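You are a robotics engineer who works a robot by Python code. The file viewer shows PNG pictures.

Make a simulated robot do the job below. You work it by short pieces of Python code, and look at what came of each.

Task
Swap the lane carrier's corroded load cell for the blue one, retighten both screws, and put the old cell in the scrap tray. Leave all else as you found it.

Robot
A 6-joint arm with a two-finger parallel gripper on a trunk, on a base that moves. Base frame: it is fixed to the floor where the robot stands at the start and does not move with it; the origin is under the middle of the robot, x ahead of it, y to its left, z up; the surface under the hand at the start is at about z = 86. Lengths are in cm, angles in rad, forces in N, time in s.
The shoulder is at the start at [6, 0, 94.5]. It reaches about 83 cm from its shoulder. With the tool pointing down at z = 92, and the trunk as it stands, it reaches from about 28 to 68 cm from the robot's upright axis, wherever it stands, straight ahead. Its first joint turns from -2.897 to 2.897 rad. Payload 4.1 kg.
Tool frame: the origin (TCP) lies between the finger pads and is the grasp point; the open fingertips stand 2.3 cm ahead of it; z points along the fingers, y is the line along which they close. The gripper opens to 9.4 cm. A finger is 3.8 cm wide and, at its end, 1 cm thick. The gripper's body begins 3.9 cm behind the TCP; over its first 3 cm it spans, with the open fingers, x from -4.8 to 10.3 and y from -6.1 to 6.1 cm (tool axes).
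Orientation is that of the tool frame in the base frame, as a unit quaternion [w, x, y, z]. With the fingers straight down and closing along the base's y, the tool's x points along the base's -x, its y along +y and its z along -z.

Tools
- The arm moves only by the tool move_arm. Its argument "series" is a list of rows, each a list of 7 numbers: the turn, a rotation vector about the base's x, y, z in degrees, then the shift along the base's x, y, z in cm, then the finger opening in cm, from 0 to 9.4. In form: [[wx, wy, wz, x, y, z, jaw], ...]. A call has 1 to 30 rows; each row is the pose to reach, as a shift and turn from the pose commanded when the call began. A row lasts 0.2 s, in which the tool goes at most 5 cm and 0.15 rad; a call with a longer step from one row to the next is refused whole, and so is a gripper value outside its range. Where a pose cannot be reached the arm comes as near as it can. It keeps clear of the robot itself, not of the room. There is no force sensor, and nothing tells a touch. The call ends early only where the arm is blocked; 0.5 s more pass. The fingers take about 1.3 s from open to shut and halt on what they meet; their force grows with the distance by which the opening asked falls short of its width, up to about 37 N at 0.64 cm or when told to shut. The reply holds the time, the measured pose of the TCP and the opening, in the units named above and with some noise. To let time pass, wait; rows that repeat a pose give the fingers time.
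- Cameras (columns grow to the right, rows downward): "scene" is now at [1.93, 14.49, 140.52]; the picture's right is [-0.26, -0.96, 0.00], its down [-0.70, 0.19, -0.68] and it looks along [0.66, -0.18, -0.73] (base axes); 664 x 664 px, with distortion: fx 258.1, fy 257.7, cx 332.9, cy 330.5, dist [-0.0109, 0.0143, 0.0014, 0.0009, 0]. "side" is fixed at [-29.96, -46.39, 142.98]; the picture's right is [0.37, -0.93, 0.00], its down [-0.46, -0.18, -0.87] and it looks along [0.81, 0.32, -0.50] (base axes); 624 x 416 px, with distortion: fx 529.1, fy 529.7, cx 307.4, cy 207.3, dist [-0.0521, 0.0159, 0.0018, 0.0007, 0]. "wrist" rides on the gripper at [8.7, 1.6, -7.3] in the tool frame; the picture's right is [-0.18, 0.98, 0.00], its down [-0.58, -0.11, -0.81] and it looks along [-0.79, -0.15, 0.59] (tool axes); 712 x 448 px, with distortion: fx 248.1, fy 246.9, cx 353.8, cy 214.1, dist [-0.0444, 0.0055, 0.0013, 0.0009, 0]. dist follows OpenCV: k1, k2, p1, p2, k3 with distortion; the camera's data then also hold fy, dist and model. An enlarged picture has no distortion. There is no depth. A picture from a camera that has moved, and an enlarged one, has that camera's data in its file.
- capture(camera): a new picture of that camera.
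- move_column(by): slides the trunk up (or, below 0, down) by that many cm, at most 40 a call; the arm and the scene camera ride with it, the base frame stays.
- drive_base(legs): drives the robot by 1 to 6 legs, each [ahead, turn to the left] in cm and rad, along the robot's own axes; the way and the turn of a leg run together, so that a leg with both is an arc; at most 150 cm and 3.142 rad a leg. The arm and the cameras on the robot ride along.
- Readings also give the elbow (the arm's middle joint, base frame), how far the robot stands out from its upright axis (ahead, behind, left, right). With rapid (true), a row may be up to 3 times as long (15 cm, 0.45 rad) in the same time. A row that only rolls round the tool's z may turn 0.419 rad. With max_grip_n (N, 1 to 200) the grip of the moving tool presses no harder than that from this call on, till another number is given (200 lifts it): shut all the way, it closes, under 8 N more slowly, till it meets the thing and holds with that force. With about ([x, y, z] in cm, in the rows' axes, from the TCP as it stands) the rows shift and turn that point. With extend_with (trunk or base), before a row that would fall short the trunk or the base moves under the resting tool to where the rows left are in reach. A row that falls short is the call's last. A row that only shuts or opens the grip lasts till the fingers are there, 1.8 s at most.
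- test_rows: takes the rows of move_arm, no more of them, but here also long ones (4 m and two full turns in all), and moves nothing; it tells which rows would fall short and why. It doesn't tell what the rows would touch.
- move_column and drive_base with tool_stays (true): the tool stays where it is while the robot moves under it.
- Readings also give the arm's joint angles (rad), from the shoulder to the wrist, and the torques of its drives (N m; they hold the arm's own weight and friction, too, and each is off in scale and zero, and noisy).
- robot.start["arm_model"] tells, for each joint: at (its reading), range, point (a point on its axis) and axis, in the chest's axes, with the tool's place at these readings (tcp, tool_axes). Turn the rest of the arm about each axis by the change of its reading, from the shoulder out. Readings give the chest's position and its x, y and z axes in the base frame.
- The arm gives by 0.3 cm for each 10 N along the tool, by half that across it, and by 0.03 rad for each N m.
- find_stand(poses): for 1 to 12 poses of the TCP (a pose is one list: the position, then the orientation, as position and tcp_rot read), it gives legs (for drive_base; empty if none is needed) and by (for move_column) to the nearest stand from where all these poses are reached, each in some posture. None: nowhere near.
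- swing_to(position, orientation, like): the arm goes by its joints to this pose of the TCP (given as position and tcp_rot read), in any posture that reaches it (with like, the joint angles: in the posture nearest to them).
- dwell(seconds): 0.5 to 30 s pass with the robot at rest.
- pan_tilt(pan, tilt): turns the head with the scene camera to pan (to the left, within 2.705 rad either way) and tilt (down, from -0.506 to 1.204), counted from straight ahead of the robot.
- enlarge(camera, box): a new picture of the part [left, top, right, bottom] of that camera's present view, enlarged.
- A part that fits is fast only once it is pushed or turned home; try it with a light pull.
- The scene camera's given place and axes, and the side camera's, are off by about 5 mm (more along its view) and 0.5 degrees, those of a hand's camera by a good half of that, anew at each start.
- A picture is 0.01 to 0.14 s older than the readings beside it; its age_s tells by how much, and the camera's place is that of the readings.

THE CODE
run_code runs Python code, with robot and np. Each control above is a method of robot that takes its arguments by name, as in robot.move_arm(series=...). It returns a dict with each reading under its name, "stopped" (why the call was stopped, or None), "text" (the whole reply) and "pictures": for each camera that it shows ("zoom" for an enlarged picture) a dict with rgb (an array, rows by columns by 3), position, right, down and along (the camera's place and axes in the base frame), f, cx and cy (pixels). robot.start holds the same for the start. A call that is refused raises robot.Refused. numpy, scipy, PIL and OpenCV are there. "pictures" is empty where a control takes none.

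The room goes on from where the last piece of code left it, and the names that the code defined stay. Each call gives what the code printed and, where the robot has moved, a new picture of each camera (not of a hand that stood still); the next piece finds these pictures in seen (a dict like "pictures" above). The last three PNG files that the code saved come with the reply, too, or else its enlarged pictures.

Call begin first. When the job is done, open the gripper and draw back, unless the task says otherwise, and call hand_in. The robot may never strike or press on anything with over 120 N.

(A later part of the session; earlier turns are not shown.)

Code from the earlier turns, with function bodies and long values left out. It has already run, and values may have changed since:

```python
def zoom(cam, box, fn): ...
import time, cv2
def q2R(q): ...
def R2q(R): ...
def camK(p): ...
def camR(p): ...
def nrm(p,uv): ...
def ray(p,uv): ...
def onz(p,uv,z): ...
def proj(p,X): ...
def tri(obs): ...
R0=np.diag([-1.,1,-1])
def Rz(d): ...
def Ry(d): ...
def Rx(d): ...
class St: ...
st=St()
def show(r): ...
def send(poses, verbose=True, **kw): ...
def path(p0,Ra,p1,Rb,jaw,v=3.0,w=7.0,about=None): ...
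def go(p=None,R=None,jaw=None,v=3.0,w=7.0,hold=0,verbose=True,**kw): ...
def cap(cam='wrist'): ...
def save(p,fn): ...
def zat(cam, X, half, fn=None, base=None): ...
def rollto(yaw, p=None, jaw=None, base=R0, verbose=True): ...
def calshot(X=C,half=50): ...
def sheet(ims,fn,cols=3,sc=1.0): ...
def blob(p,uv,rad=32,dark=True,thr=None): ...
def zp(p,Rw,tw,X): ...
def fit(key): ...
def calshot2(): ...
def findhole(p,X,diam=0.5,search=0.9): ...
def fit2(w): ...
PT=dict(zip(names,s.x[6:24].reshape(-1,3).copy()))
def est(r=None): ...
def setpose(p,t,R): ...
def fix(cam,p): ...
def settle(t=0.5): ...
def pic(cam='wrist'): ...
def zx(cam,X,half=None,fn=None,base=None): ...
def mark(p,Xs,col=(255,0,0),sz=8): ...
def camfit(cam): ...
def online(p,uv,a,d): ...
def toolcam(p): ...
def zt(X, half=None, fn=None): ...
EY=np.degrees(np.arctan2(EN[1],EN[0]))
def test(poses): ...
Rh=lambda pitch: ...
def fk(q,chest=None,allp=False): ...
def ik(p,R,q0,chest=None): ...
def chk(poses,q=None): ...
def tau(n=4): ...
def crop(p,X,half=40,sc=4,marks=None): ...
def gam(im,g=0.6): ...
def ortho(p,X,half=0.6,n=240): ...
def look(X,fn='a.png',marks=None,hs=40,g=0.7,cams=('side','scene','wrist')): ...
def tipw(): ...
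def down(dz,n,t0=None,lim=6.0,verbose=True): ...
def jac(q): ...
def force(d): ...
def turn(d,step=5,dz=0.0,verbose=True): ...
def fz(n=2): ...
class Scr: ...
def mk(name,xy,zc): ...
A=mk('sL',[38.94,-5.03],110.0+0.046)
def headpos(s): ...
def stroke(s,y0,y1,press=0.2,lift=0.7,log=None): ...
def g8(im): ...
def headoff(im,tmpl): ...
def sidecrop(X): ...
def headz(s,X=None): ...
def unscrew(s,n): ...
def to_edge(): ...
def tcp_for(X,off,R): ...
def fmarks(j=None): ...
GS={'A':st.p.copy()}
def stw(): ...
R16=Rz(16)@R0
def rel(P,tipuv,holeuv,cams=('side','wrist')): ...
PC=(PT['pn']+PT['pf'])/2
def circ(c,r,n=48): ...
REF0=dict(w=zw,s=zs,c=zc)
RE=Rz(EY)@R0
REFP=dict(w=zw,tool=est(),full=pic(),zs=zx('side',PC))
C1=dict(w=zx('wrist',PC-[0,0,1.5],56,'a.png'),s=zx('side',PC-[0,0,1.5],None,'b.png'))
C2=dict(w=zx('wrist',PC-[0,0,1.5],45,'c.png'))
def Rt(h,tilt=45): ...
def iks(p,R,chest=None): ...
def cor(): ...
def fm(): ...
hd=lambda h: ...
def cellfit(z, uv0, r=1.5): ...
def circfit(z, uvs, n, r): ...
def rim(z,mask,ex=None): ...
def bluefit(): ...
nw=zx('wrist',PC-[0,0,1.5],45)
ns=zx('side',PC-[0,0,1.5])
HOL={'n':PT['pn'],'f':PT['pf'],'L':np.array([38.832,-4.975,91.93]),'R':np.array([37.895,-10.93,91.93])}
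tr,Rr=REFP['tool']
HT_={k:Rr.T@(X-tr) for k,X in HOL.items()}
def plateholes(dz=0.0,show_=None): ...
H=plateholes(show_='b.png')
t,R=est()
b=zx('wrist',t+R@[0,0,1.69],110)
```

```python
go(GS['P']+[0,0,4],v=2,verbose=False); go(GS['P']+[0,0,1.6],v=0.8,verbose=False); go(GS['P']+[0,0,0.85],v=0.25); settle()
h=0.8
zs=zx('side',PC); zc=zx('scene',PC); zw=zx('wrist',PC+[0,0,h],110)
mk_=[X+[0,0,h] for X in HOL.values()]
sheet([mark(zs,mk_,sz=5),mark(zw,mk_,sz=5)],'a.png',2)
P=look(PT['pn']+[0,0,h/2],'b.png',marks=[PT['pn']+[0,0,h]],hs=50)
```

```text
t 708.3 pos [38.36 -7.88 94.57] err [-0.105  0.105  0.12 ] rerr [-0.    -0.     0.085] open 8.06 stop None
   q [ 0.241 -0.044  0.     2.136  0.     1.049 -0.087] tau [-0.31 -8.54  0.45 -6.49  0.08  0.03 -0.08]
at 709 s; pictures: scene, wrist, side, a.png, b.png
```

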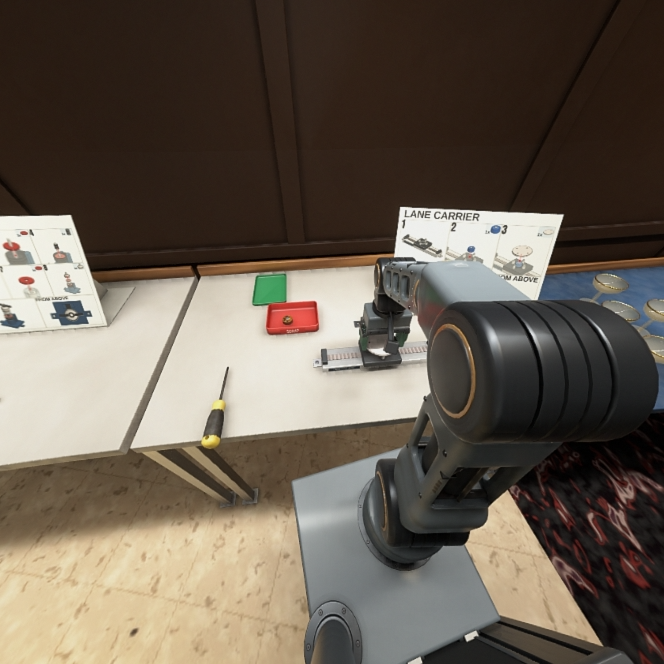

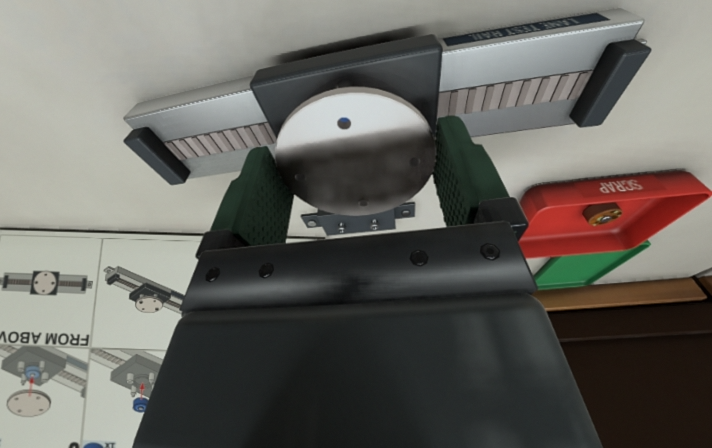

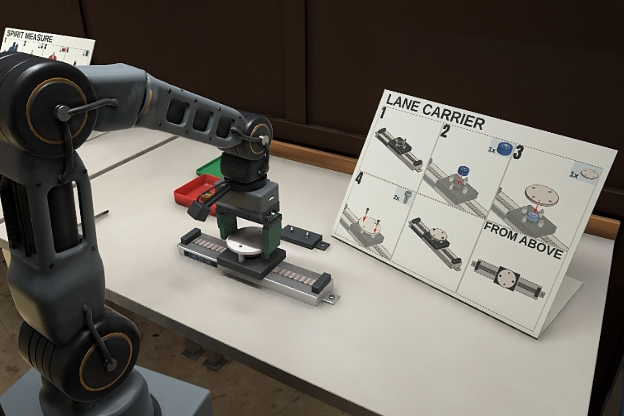

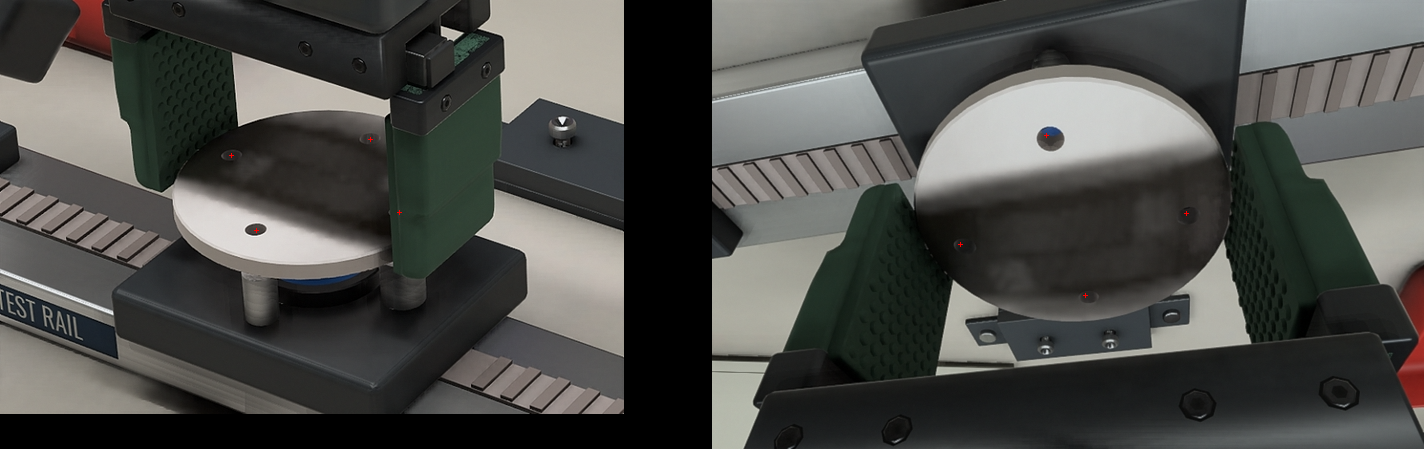

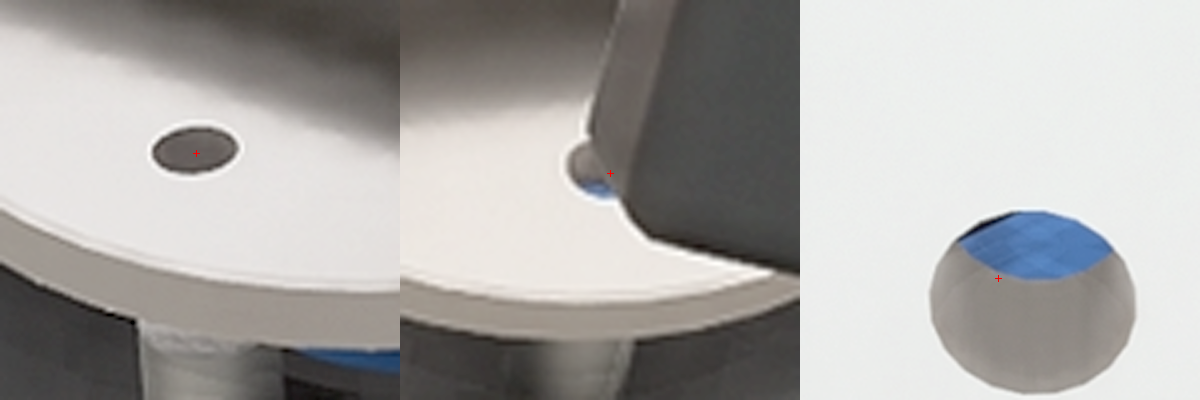

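```python
go(st.p+[-0.02,-0.02,0],verbose=False)
T0=down(0.12,9,lim=3.0)
zs=zx('side',PC); zw=zx('wrist',PC,110); sheet([REFP['zs'],zs,REFP['w'],zw],'a.png',2); print(GS['P'])
```

```text
94.33 [38.36, -7.91, 94.42] dtau [-0.135 -0.187 -0.112  0.068 -0.002 -0.023 -0.   ] Fz 0.0
94.21 [38.39, -7.96, 94.19] dtau [-0.13  -0.247 -0.067  0.013 -0.007  0.017 -0.01 ] Fz -0.1
94.09 [38.3, -7.86, 93.98] dtau [-0.015 -0.372  0.013  0.098 -0.002  0.002 -0.02 ] Fz -0.0
93.97 [38.26, -7.99, 93.94] dtau [-0.05  -0.317  0.013 -0.927  0.003 -0.458 -0.005] Fz -2.5
93.85 [38.26, -8.03, 93.87] dtau [-0.07  -0.012  0.058 -0.667  0.003 -0.533 -0.01 ] Fz -1.7
93.73 [38.4, -7.84, 93.74] dtau [ 0.01  -0.027 -0.087 -0.707 -0.002 -0.513 -0.015] Fz -1.8
93.61 [38.22, -7.96, 93.69] dtau [ 0.035  0.533 -0.117 -0.237  0.088 -0.503 -0.095] Fz -0.2
93.49 [38.22, -7.96, 93.69] dtau [-0.265  1.728 -0.142  0.843 -0.102 -0.578  0.13 ] Fz 3.3
[38.465 -7.985 93.6  ]
at 722 s; pictures: scene, wrist, side, a.png
```

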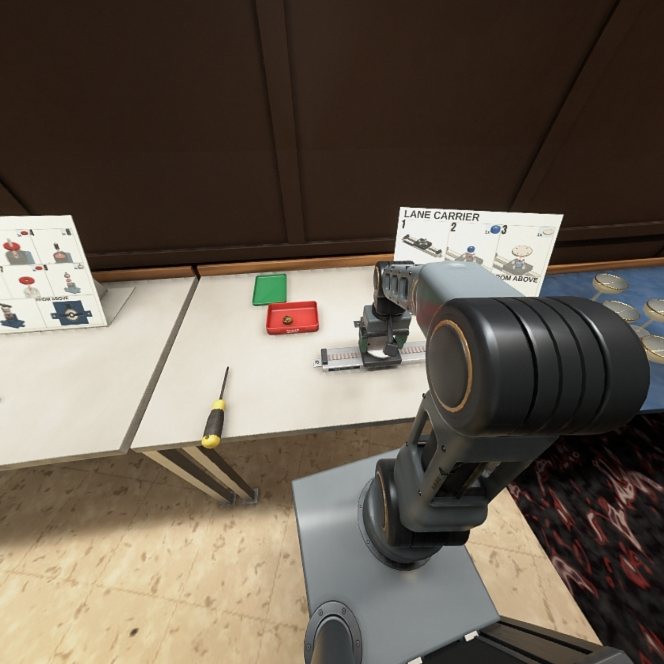

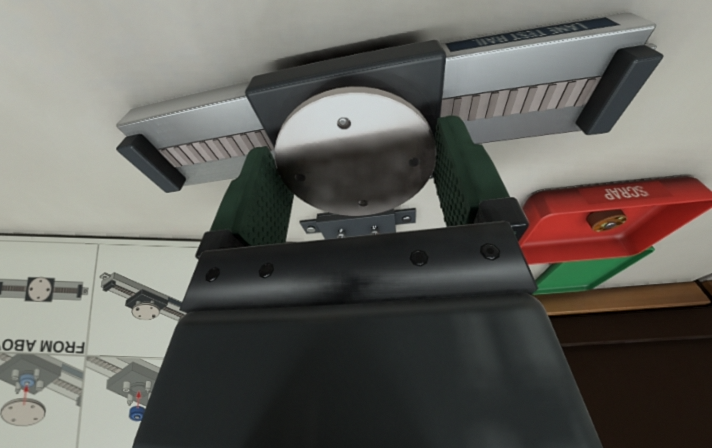

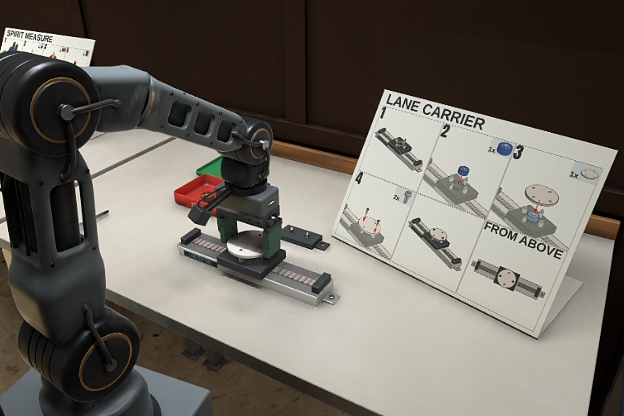

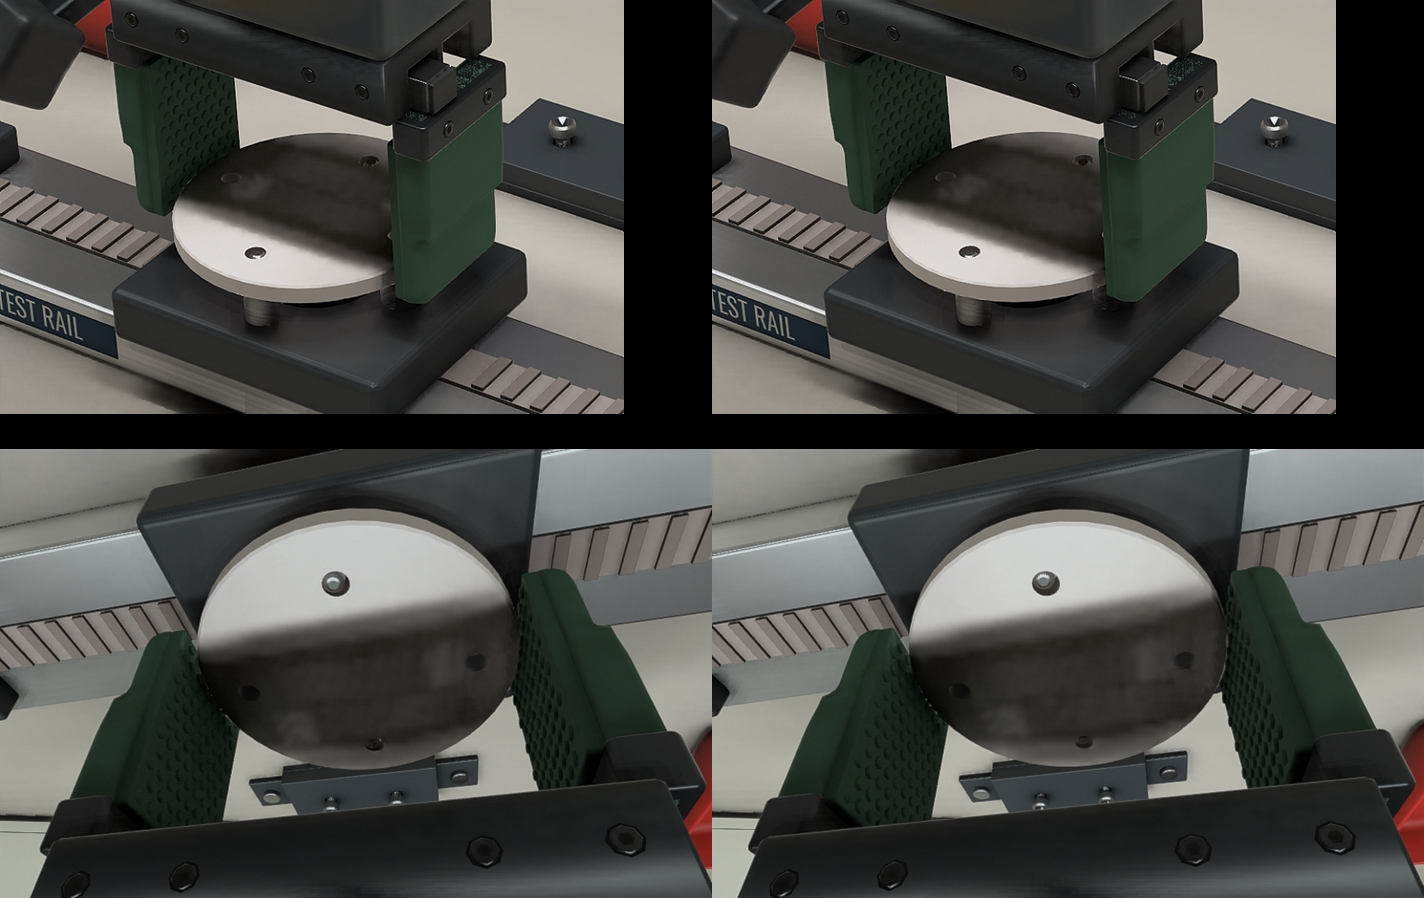

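```python
go(st.p+[-0.12,0.0,0.14],verbose=False); print(tau(3)-T0)
go(jaw=9.4,hold=1); go(st.p+[0,0,2],v=0.6,verbose=False); go(st.p+[0,0,4],v=1.5,verbose=False)
go([42,-8.5,101],Rz(EY)@Ry(30)@R0,w=5,verbose=False); settle()
zw=zx('wrist',PC,45); zs=zx('side',PC-[0,0,1]); sheet([REF0['s'],zs],'b.png',2); save(gam(zw['rgb'],0.7),'a.png')
sheet([gam(crop(zx('wrist',X),X,40,4)['rgb'],0.6) for X in HOL.values()],'c.png',4)
```

```text
[-0.113  0.093 -0.17   0.277  0.007 -0.033 -0.003]
t 725.1 pos [38.34 -8.07 93.76] err [ 0.015 -0.065  0.13 ] rerr [-0.   -0.   -0.03] open 9.4 stop None
   q [ 0.243 -0.031  0.     2.15   0.     1.025 -0.091] tau [-0.33 -8.91  0.67 -6.44  0.07  0.13 -0.06]
at 729 s; pictures: scene, wrist, side, b.png, a.png, c.png
```

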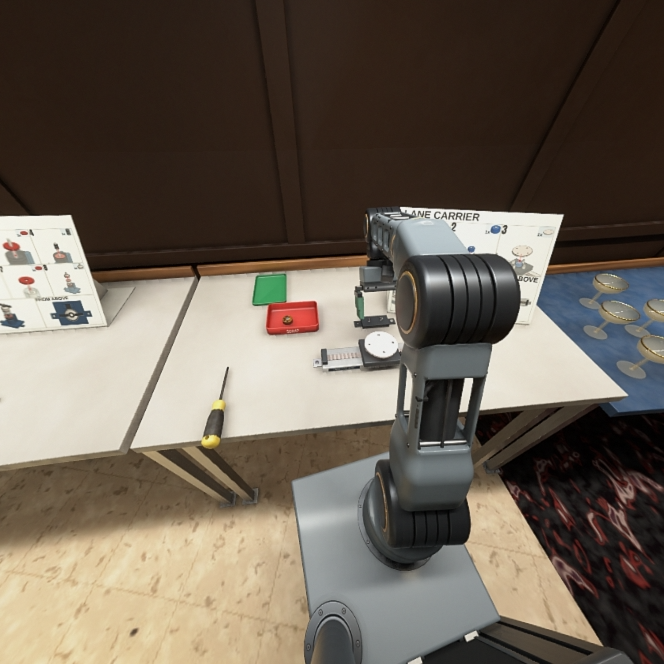

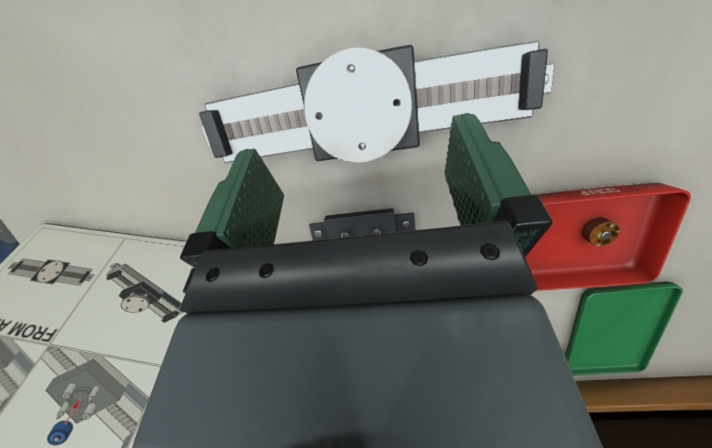

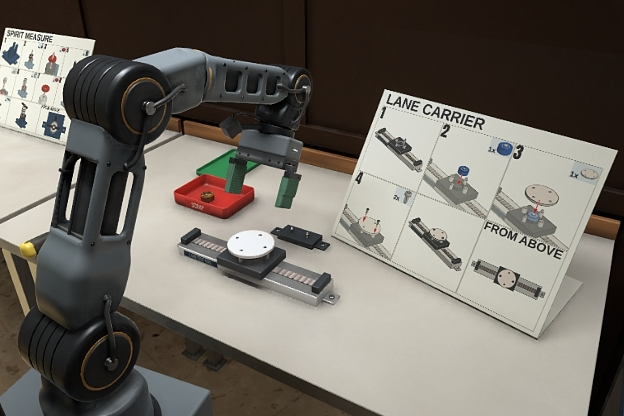

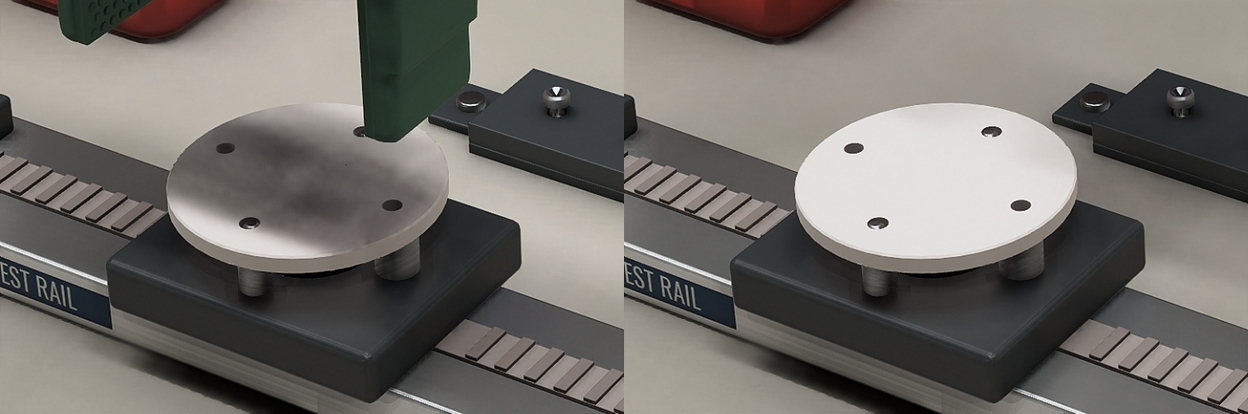

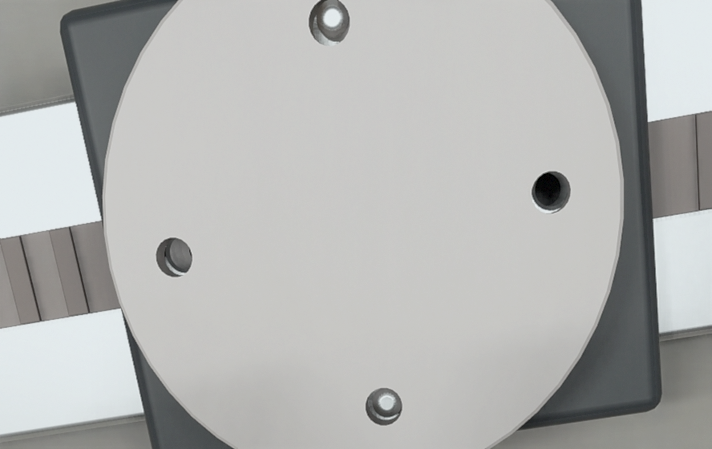

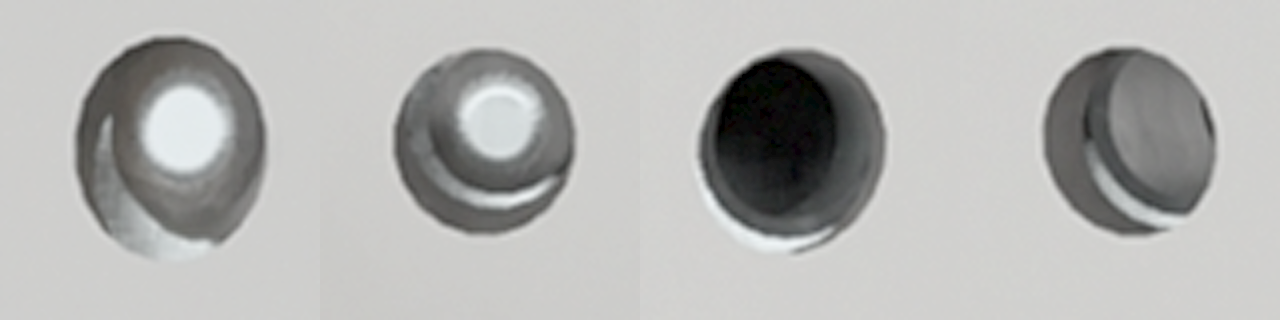

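```python
go([46,-9,99],R16,jaw=2.2,w=6,verbose=False); st.yaw=16
g=GS['hL']+[0,0,0.05]
go(g+[0,0,5],verbose=False); go(g+[0,0,1.2],v=1,verbose=False); go(g,v=0.3); settle()
Xh=PT['hL']+[0,0,0.8]; P=look(Xh,marks=fmarks(),hs=80,g=0.6)
```

```text
t 735.0 pos [ 51.98 -10.19  89.59] err [ 0.038 -0.064 -0.026] rerr [-0.145  0.211  0.098] open 2.2 stop None
   q [ 0.218  0.429  0.     1.679 -0.003  1.037 -0.499] tau [ -0.12 -16.49   0.42  -6.27   0.06   0.1   -0.11]
at 736 s; pictures: scene, wrist, side, a.png
```

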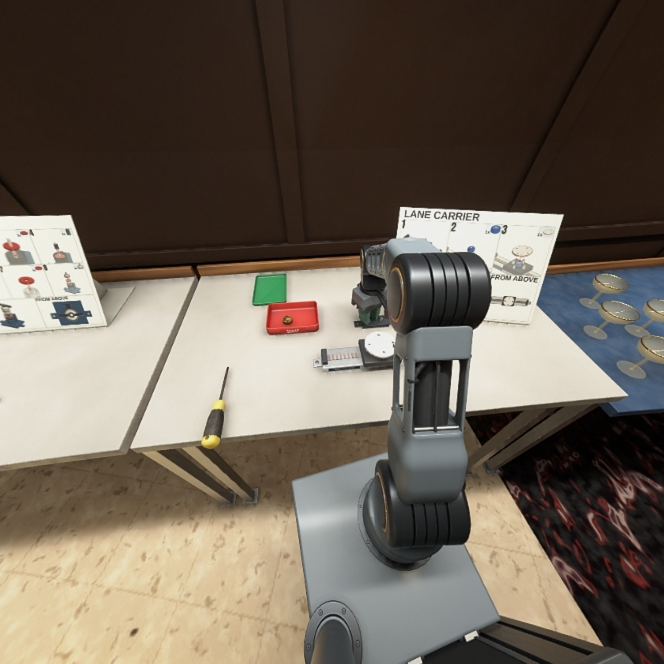

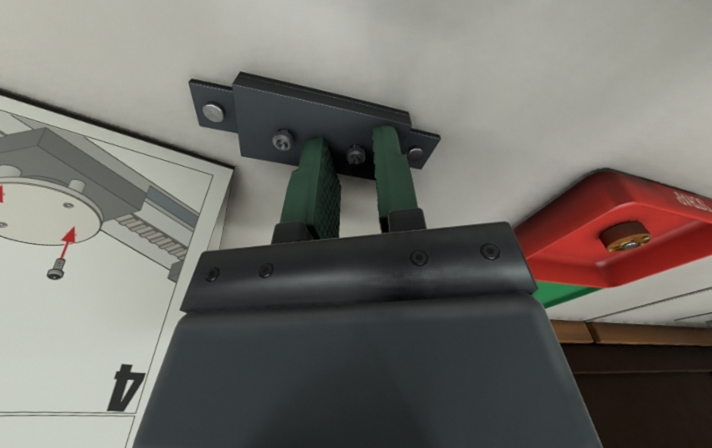

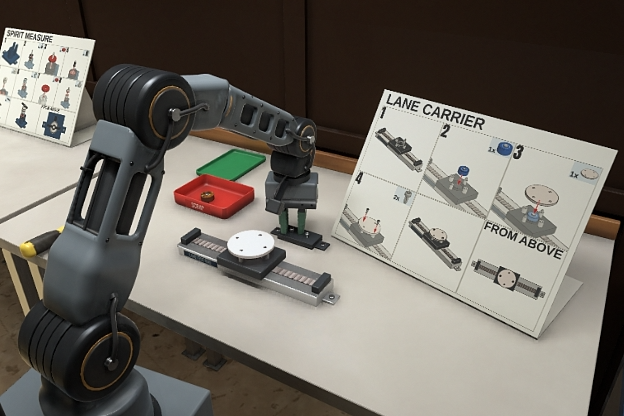

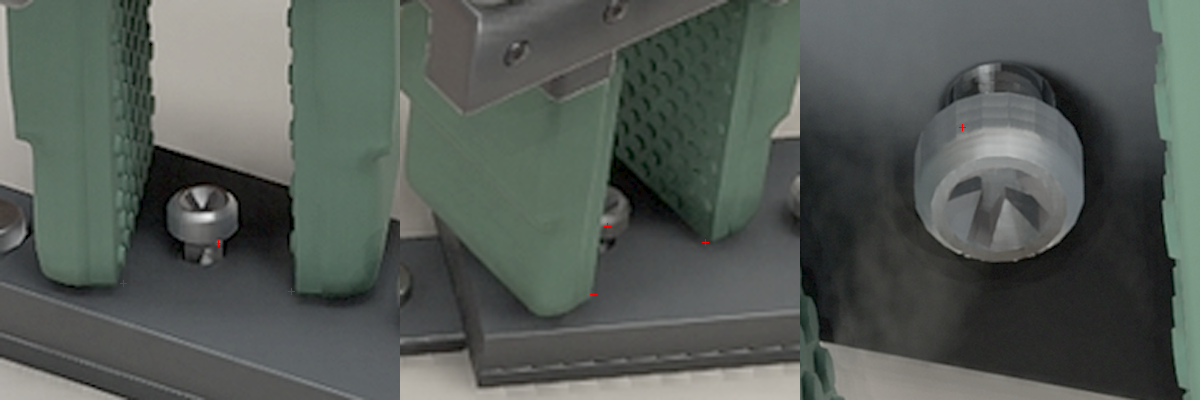

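```python
go(st.p+R16@[0,0.14,0],hold=1,verbose=False); settle(); a=look(Xh,None,marks=fmarks(),hs=80,g=0.6)['ims']
go(jaw=0,max_grip_n=10); settle(); T0=tau(2)
go(st.p+[0,0,0.3],v=0.1,verbose=False); print('F',fz(2))
go(st.p+[0,0,1.2],v=0.2,verbose=False); go([*st.p[:2],98],v=1.5,verbose=False)
ST=np.array([0.87,0.04,3.17]); R20=Rz(20)@R0
HL=np.array([PT['postL'][0],PT['postL'][1],91.93]); HR=np.array([PT['postR'][0],PT['postR'][1],91.93])
g=tcp_for(HL+[0,0,0.35],ST,R20)+[0.08,-0.05,0]
rollto(20,[g[0],g[1],98],verbose=False); go(g+[0,0,1],v=1,verbose=False); go(g,v=0.3); settle()
P=look(HL,None,marks=[HL,stw()],hs=50,g=0.6); sheet(a+P['ims'],'a.png',3)
```

```text
t 738.1 pos [51.83 -9.93 89.55] err [-0.074  0.061 -0.066] rerr [-0.145  0.211  0.098] open 0.81 stop None
   q [ 0.213  0.424  0.     1.682 -0.003  1.037 -0.494] tau [ -0.41 -16.13   0.34  -6.53   0.04   0.13  -0.08]
F -0.2811890348958967
t 748.1 pos [39.59 -4.62 95.51] err [-0.154  0.133  0.06 ] rerr [-0.266  0.186  0.282] open 0.81 stop None
   q [ 0.136 -0.035  0.     2.094 -0.005  1.086 -0.487] tau [-0.85 -8.59  0.63 -6.47  0.06  0.04 -0.03]
at 749 s; pictures: scene, wrist, side, a.png
```

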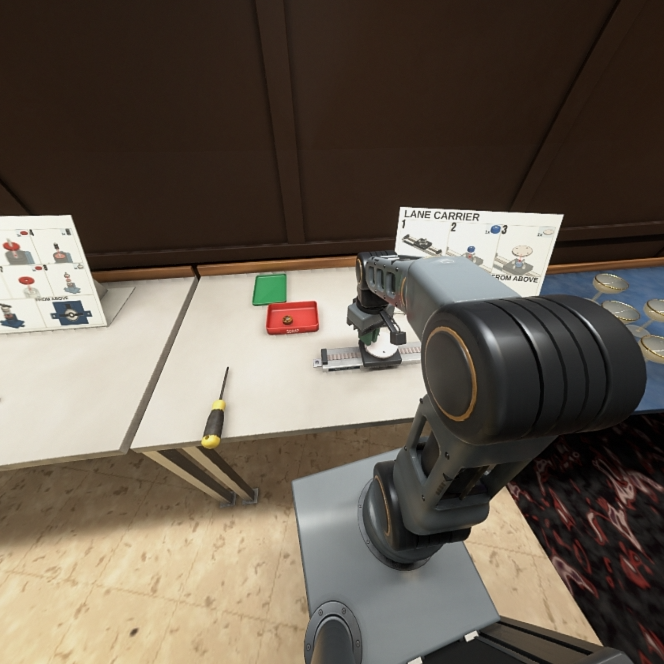

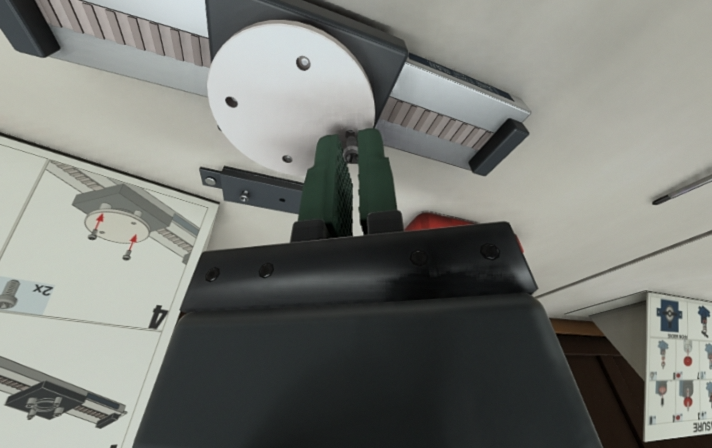

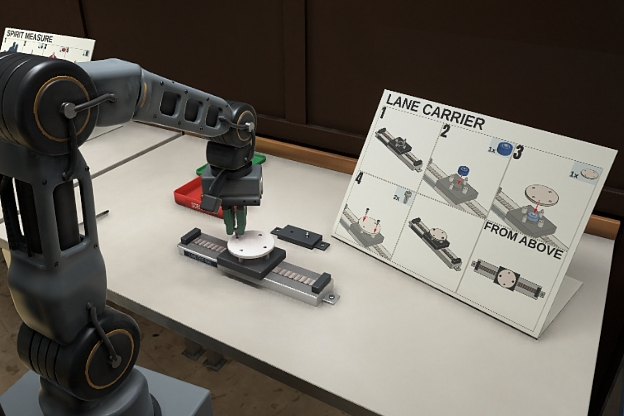

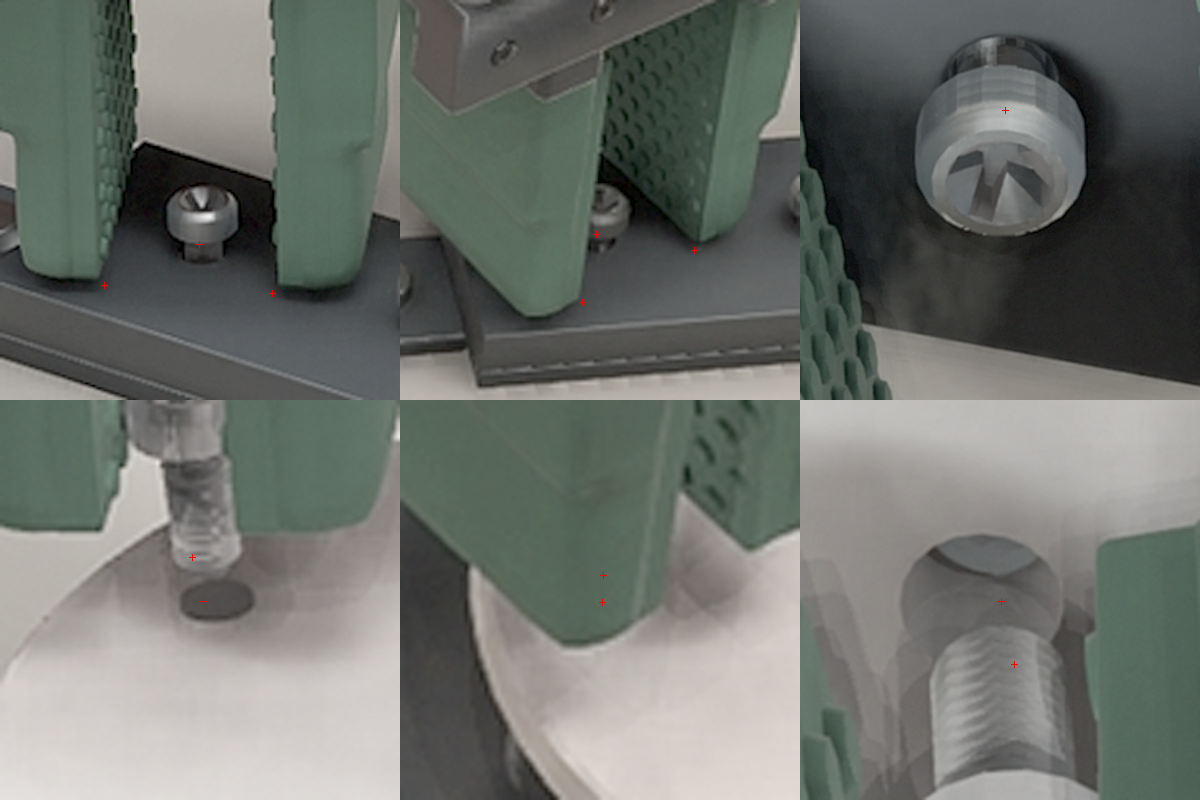

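```python
d=rel(P,[(208,158),(197,268)],[(217,201),(182,200)])
go(st.p+[d[0]-0.02,d[1]+0.02,-0.2],v=0.2,hold=1); settle()
P=look(HL,hs=50,g=0.6)
```

```text
tip [38.893 -4.979 92.267] [0.019 0.019] hole [38.865 -5.041 91.92 ] [0.019 0.019] d [-0.028 -0.062 -0.347]
t 749.2 pos [39.49 -4.63 95.22] err [-0.205  0.165 -0.03 ] rerr [-0.133  0.093  0.282] open 0.81 stop None
   q [ 0.138 -0.037  0.     2.1   -0.005  1.08  -0.487] tau [-0.59 -9.49  0.69 -6.72  0.05  0.05 -0.05]
at 750 s; pictures: scene, wrist, side, a.png
```

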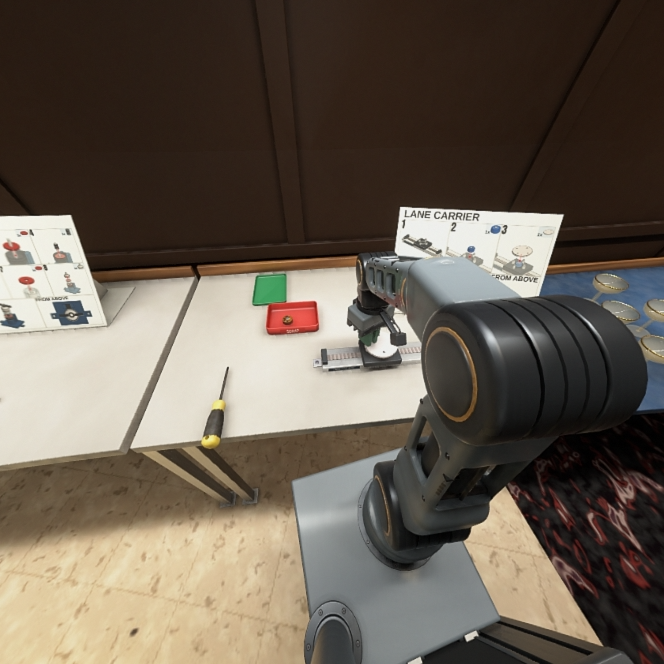

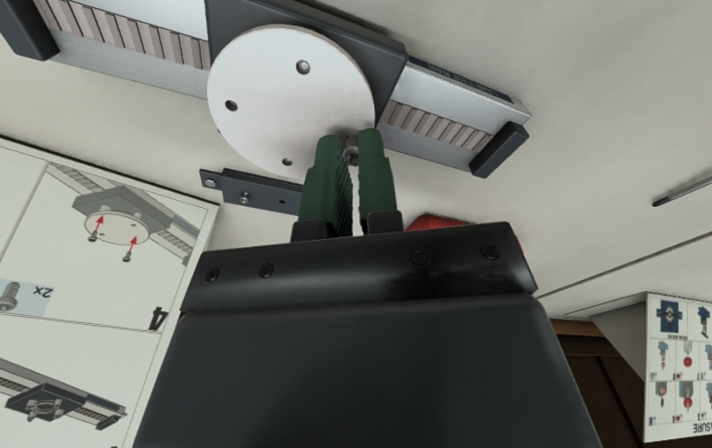

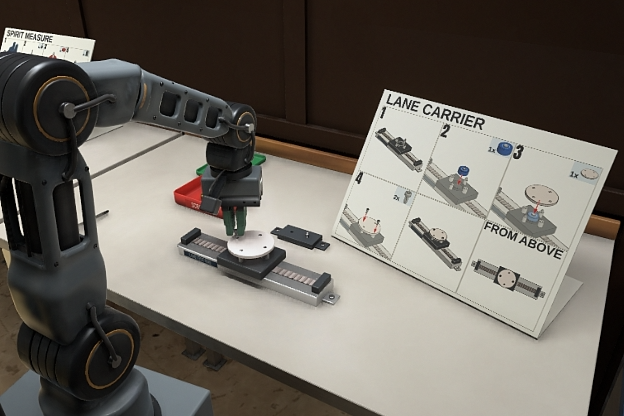

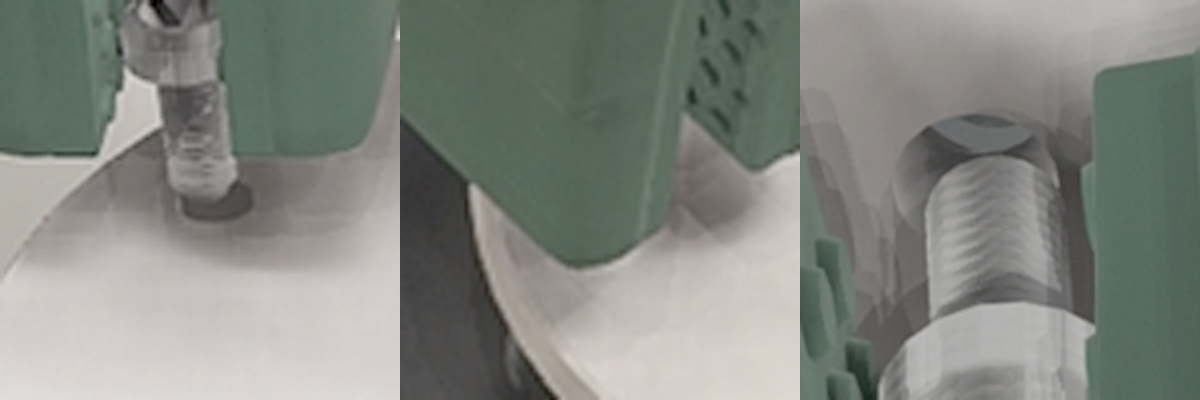

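```python
cr=np.array([0.51,-0.86,0])
go(st.p+cr*0.07,hold=1,verbose=False); settle(); a=look(HL,None,hs=50,g=0.6)['ims']
T0=down(0.13,3,lim=2.0); b=look(HL,None,hs=50,g=0.6)['ims']; sheet(a+b,'a.png',3)
```

```text
95.12 [39.65, -4.86, 95.17] dtau [-0.03  -0.327  0.105  0.022  0.002 -0.005 -0.008] Fz -0.2
94.99 [39.58, -4.71, 95.07] dtau [-0.02  -0.187 -0.02   0.032  0.012 -0.01   0.017] Fz -0.0
94.86 [39.66, -4.8, 95.05] dtau [ 0.18  -0.447  0.06   0.147  0.002  0.01   0.012] Fz 0.1
at 757 s; pictures: scene, wrist, side, a.png
```

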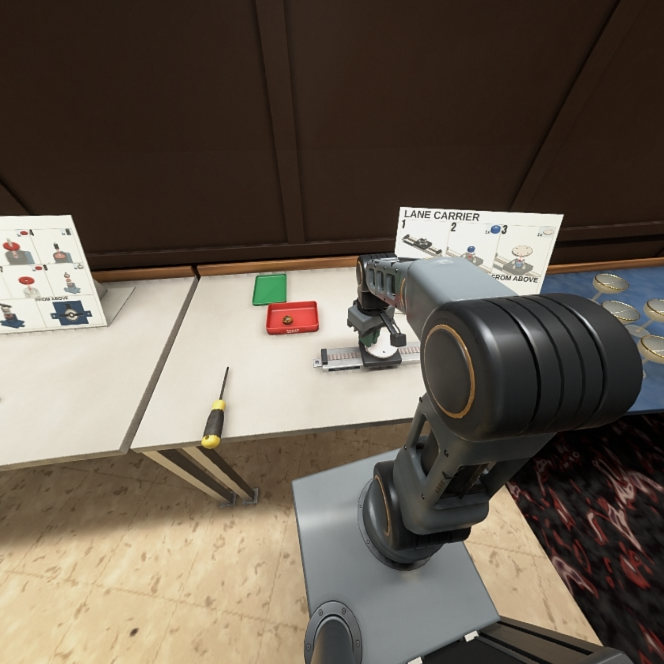

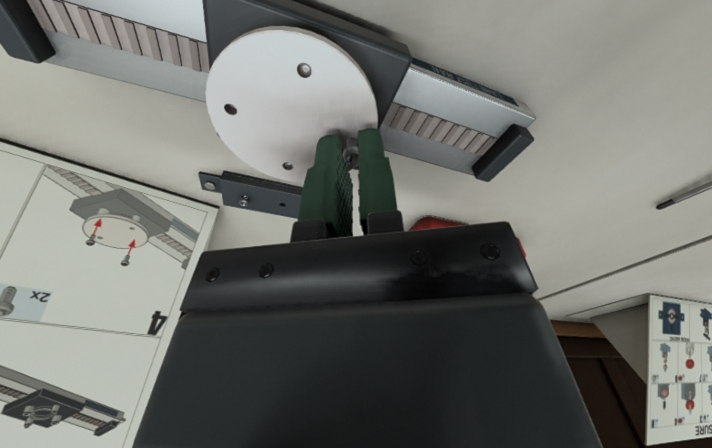

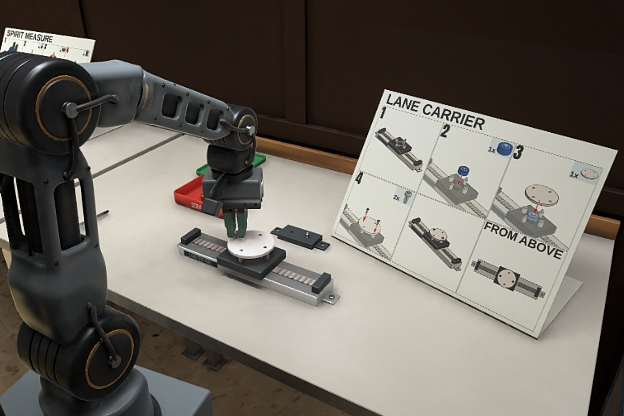

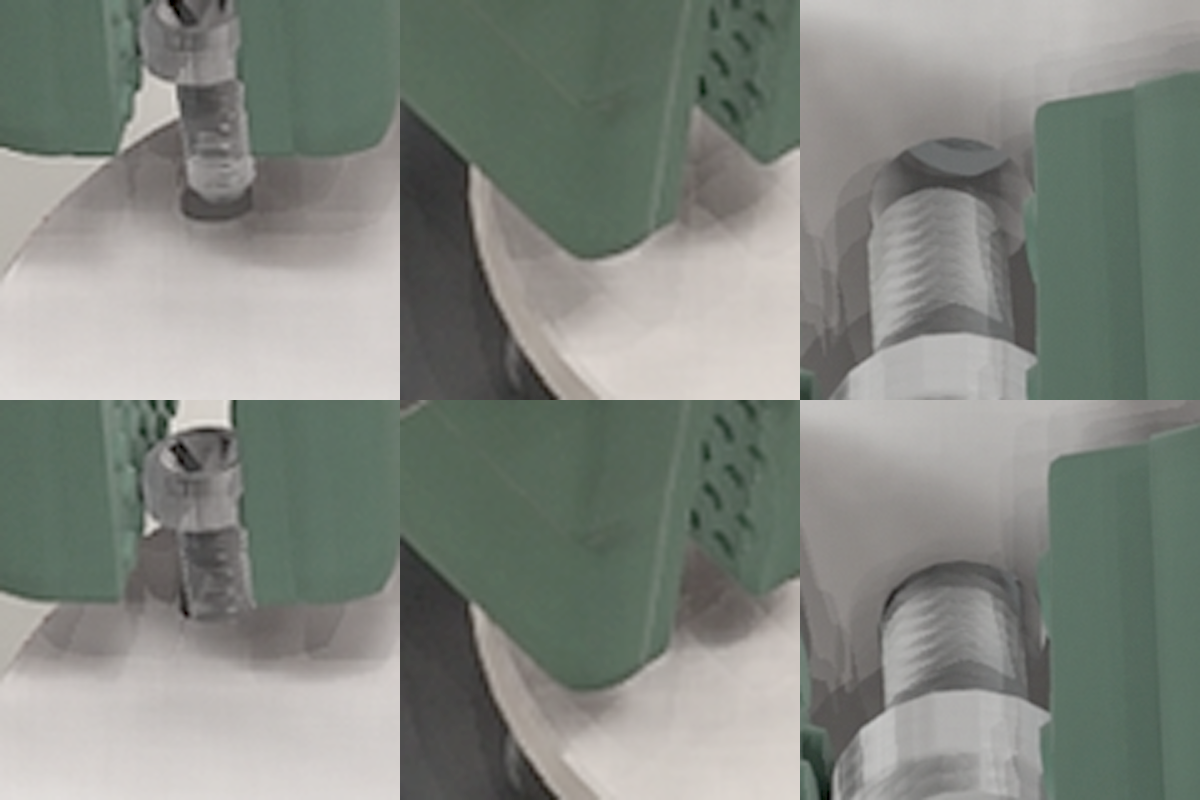

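```python
go(st.p-cr*0.11+[-0.02,0,0],hold=1,verbose=False); settle(); a=look(HL,None,hs=50,g=0.6)['ims']
T0=down(0.1,5,t0=T0,lim=2.0); b=look(HL,None,hs=50,g=0.6)['ims']; sheet(a+b,'a.png',3)
zs=zx('side',PC-[0,0,1]); uv,e=findhole(zs,PT['pn'],0.6,0.4); print('near hole now',onz(zs,uv,91.93)-PT['pn'])
```

```text
94.76 [39.55, -4.64, 94.84] dtau [-0.04  -0.357  0.075  0.112  0.002 -0.01   0.007] Fz 0.0
94.66 [39.63, -4.73, 94.79] dtau [ 0.025 -0.382  0.095  0.092  0.012  0.015  0.027] Fz -0.0
94.56 [39.58, -4.69, 94.78] dtau [ 0.125 -0.107  0.1    0.057  0.007  0.005 -0.003] Fz 0.1
94.46 [39.65, -4.69, 94.71] dtau [-0.89  -0.347  0.105  0.847  0.307  0.295  0.027] Fz 1.9
94.36 [39.62, -4.65, 94.46] dtau [-1.275  0.023  0.225  1.312  0.472  0.47   0.047] Fz 3.3
near hole now [ 0.002  0.039 -0.   ]
at 765 s; pictures: scene, wrist, side, a.png
```

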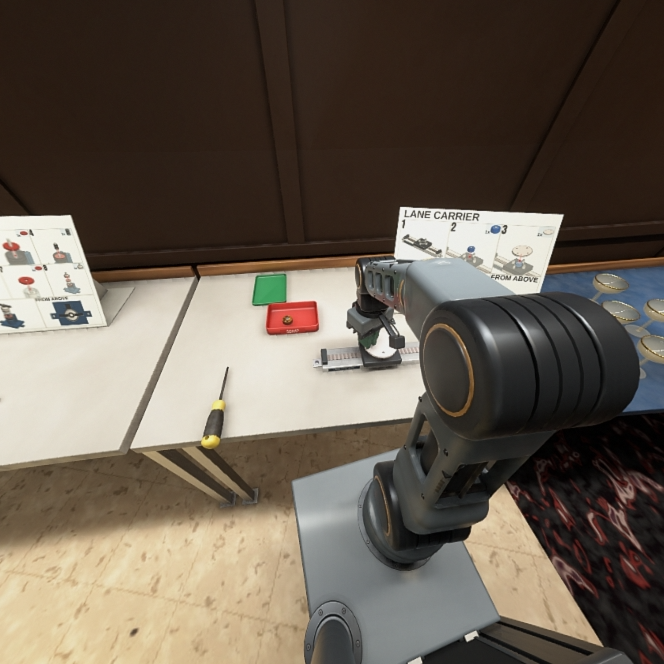

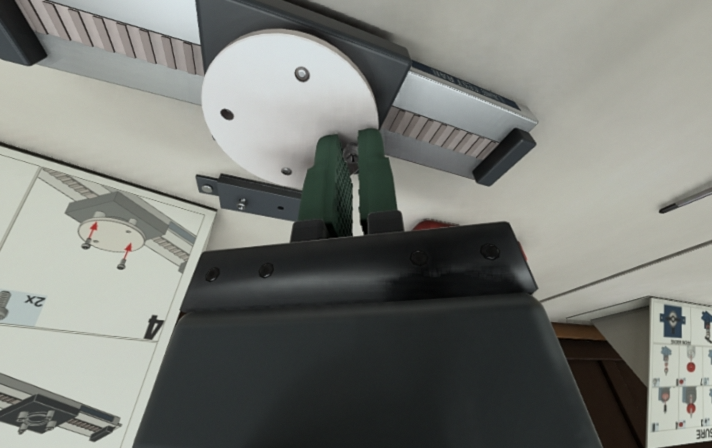

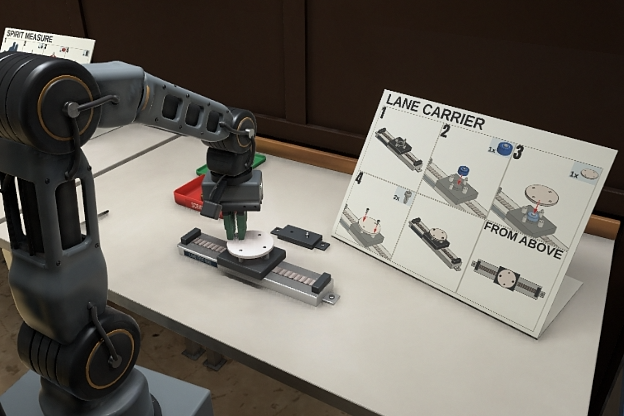

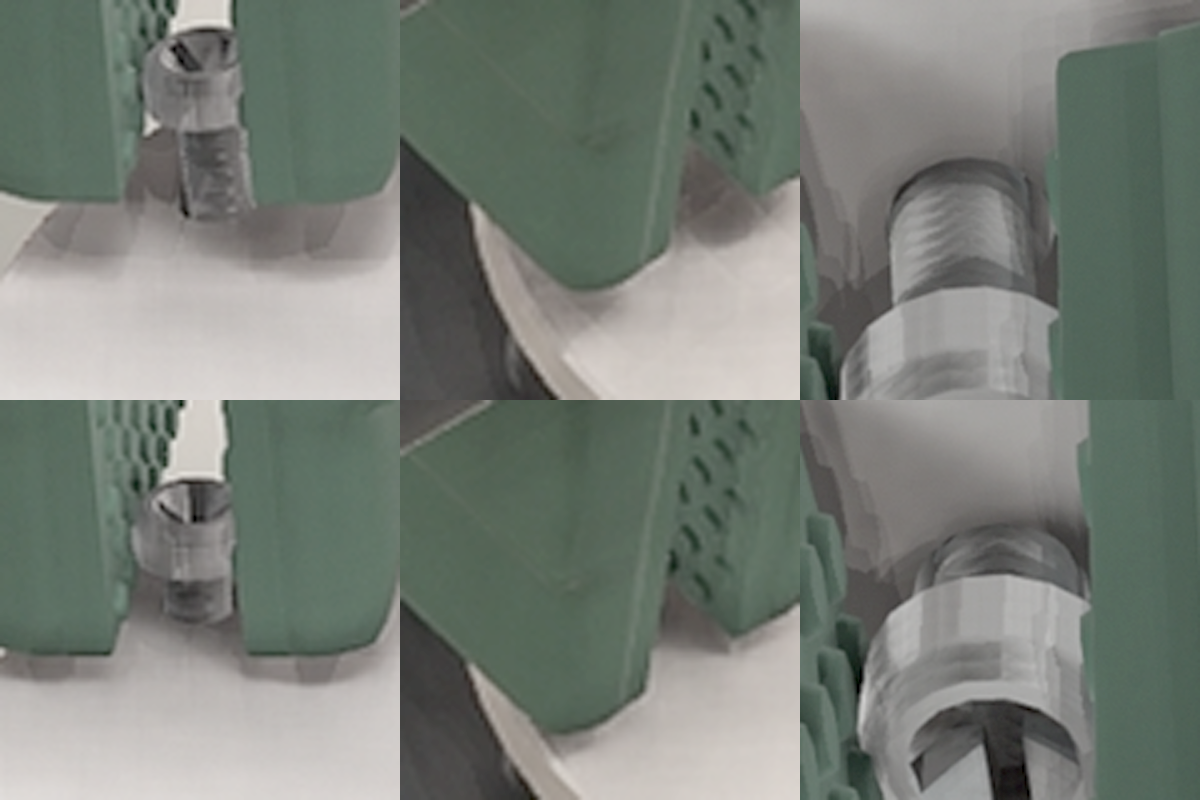

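```python
go(st.p+[0,0,0.05],verbose=False); go(jaw=2.2,hold=1,verbose=False); go(st.p+[0,0,2],v=0.6,verbose=False); go([*st.p[:2],98.5],v=1.5,verbose=False)
g=GS['hR']+[0,0,0.0]
rollto(12,[g[0],g[1],98],jaw=2.0,verbose=False); settle()
Xa=np.array([*PT['sL'][:2],92.72]); print('left head',headz(A,Xa)); a=look(Xa,None,cams=('side','scene'))['ims']
go(g+[0,0,1.2],v=1.5,verbose=False); go(g,v=0.3); settle()
Xh=PT['hR']+[0,0,0.8]; P=look(Xh,None,marks=fmarks(),hs=80,g=0.6); sheet(P['ims']+a,'a.png',3)
```

```text
left head (np.float64(92.70176006434136), np.float64(0.016217428619313957), 0.9585486054420471)
t 773.9 pos [ 51.35 -13.55  89.79] err [-0.059  0.072  0.096] rerr [ 0.126 -0.102  0.06 ] open 1.98 stop None
   q [ 0.291  0.433  0.     1.665  0.002  1.044 -0.504] tau [ -0.39 -16.21   0.46  -6.27   0.07   0.02  -0.04]
at 774 s; pictures: scene, wrist, side, a.png
```

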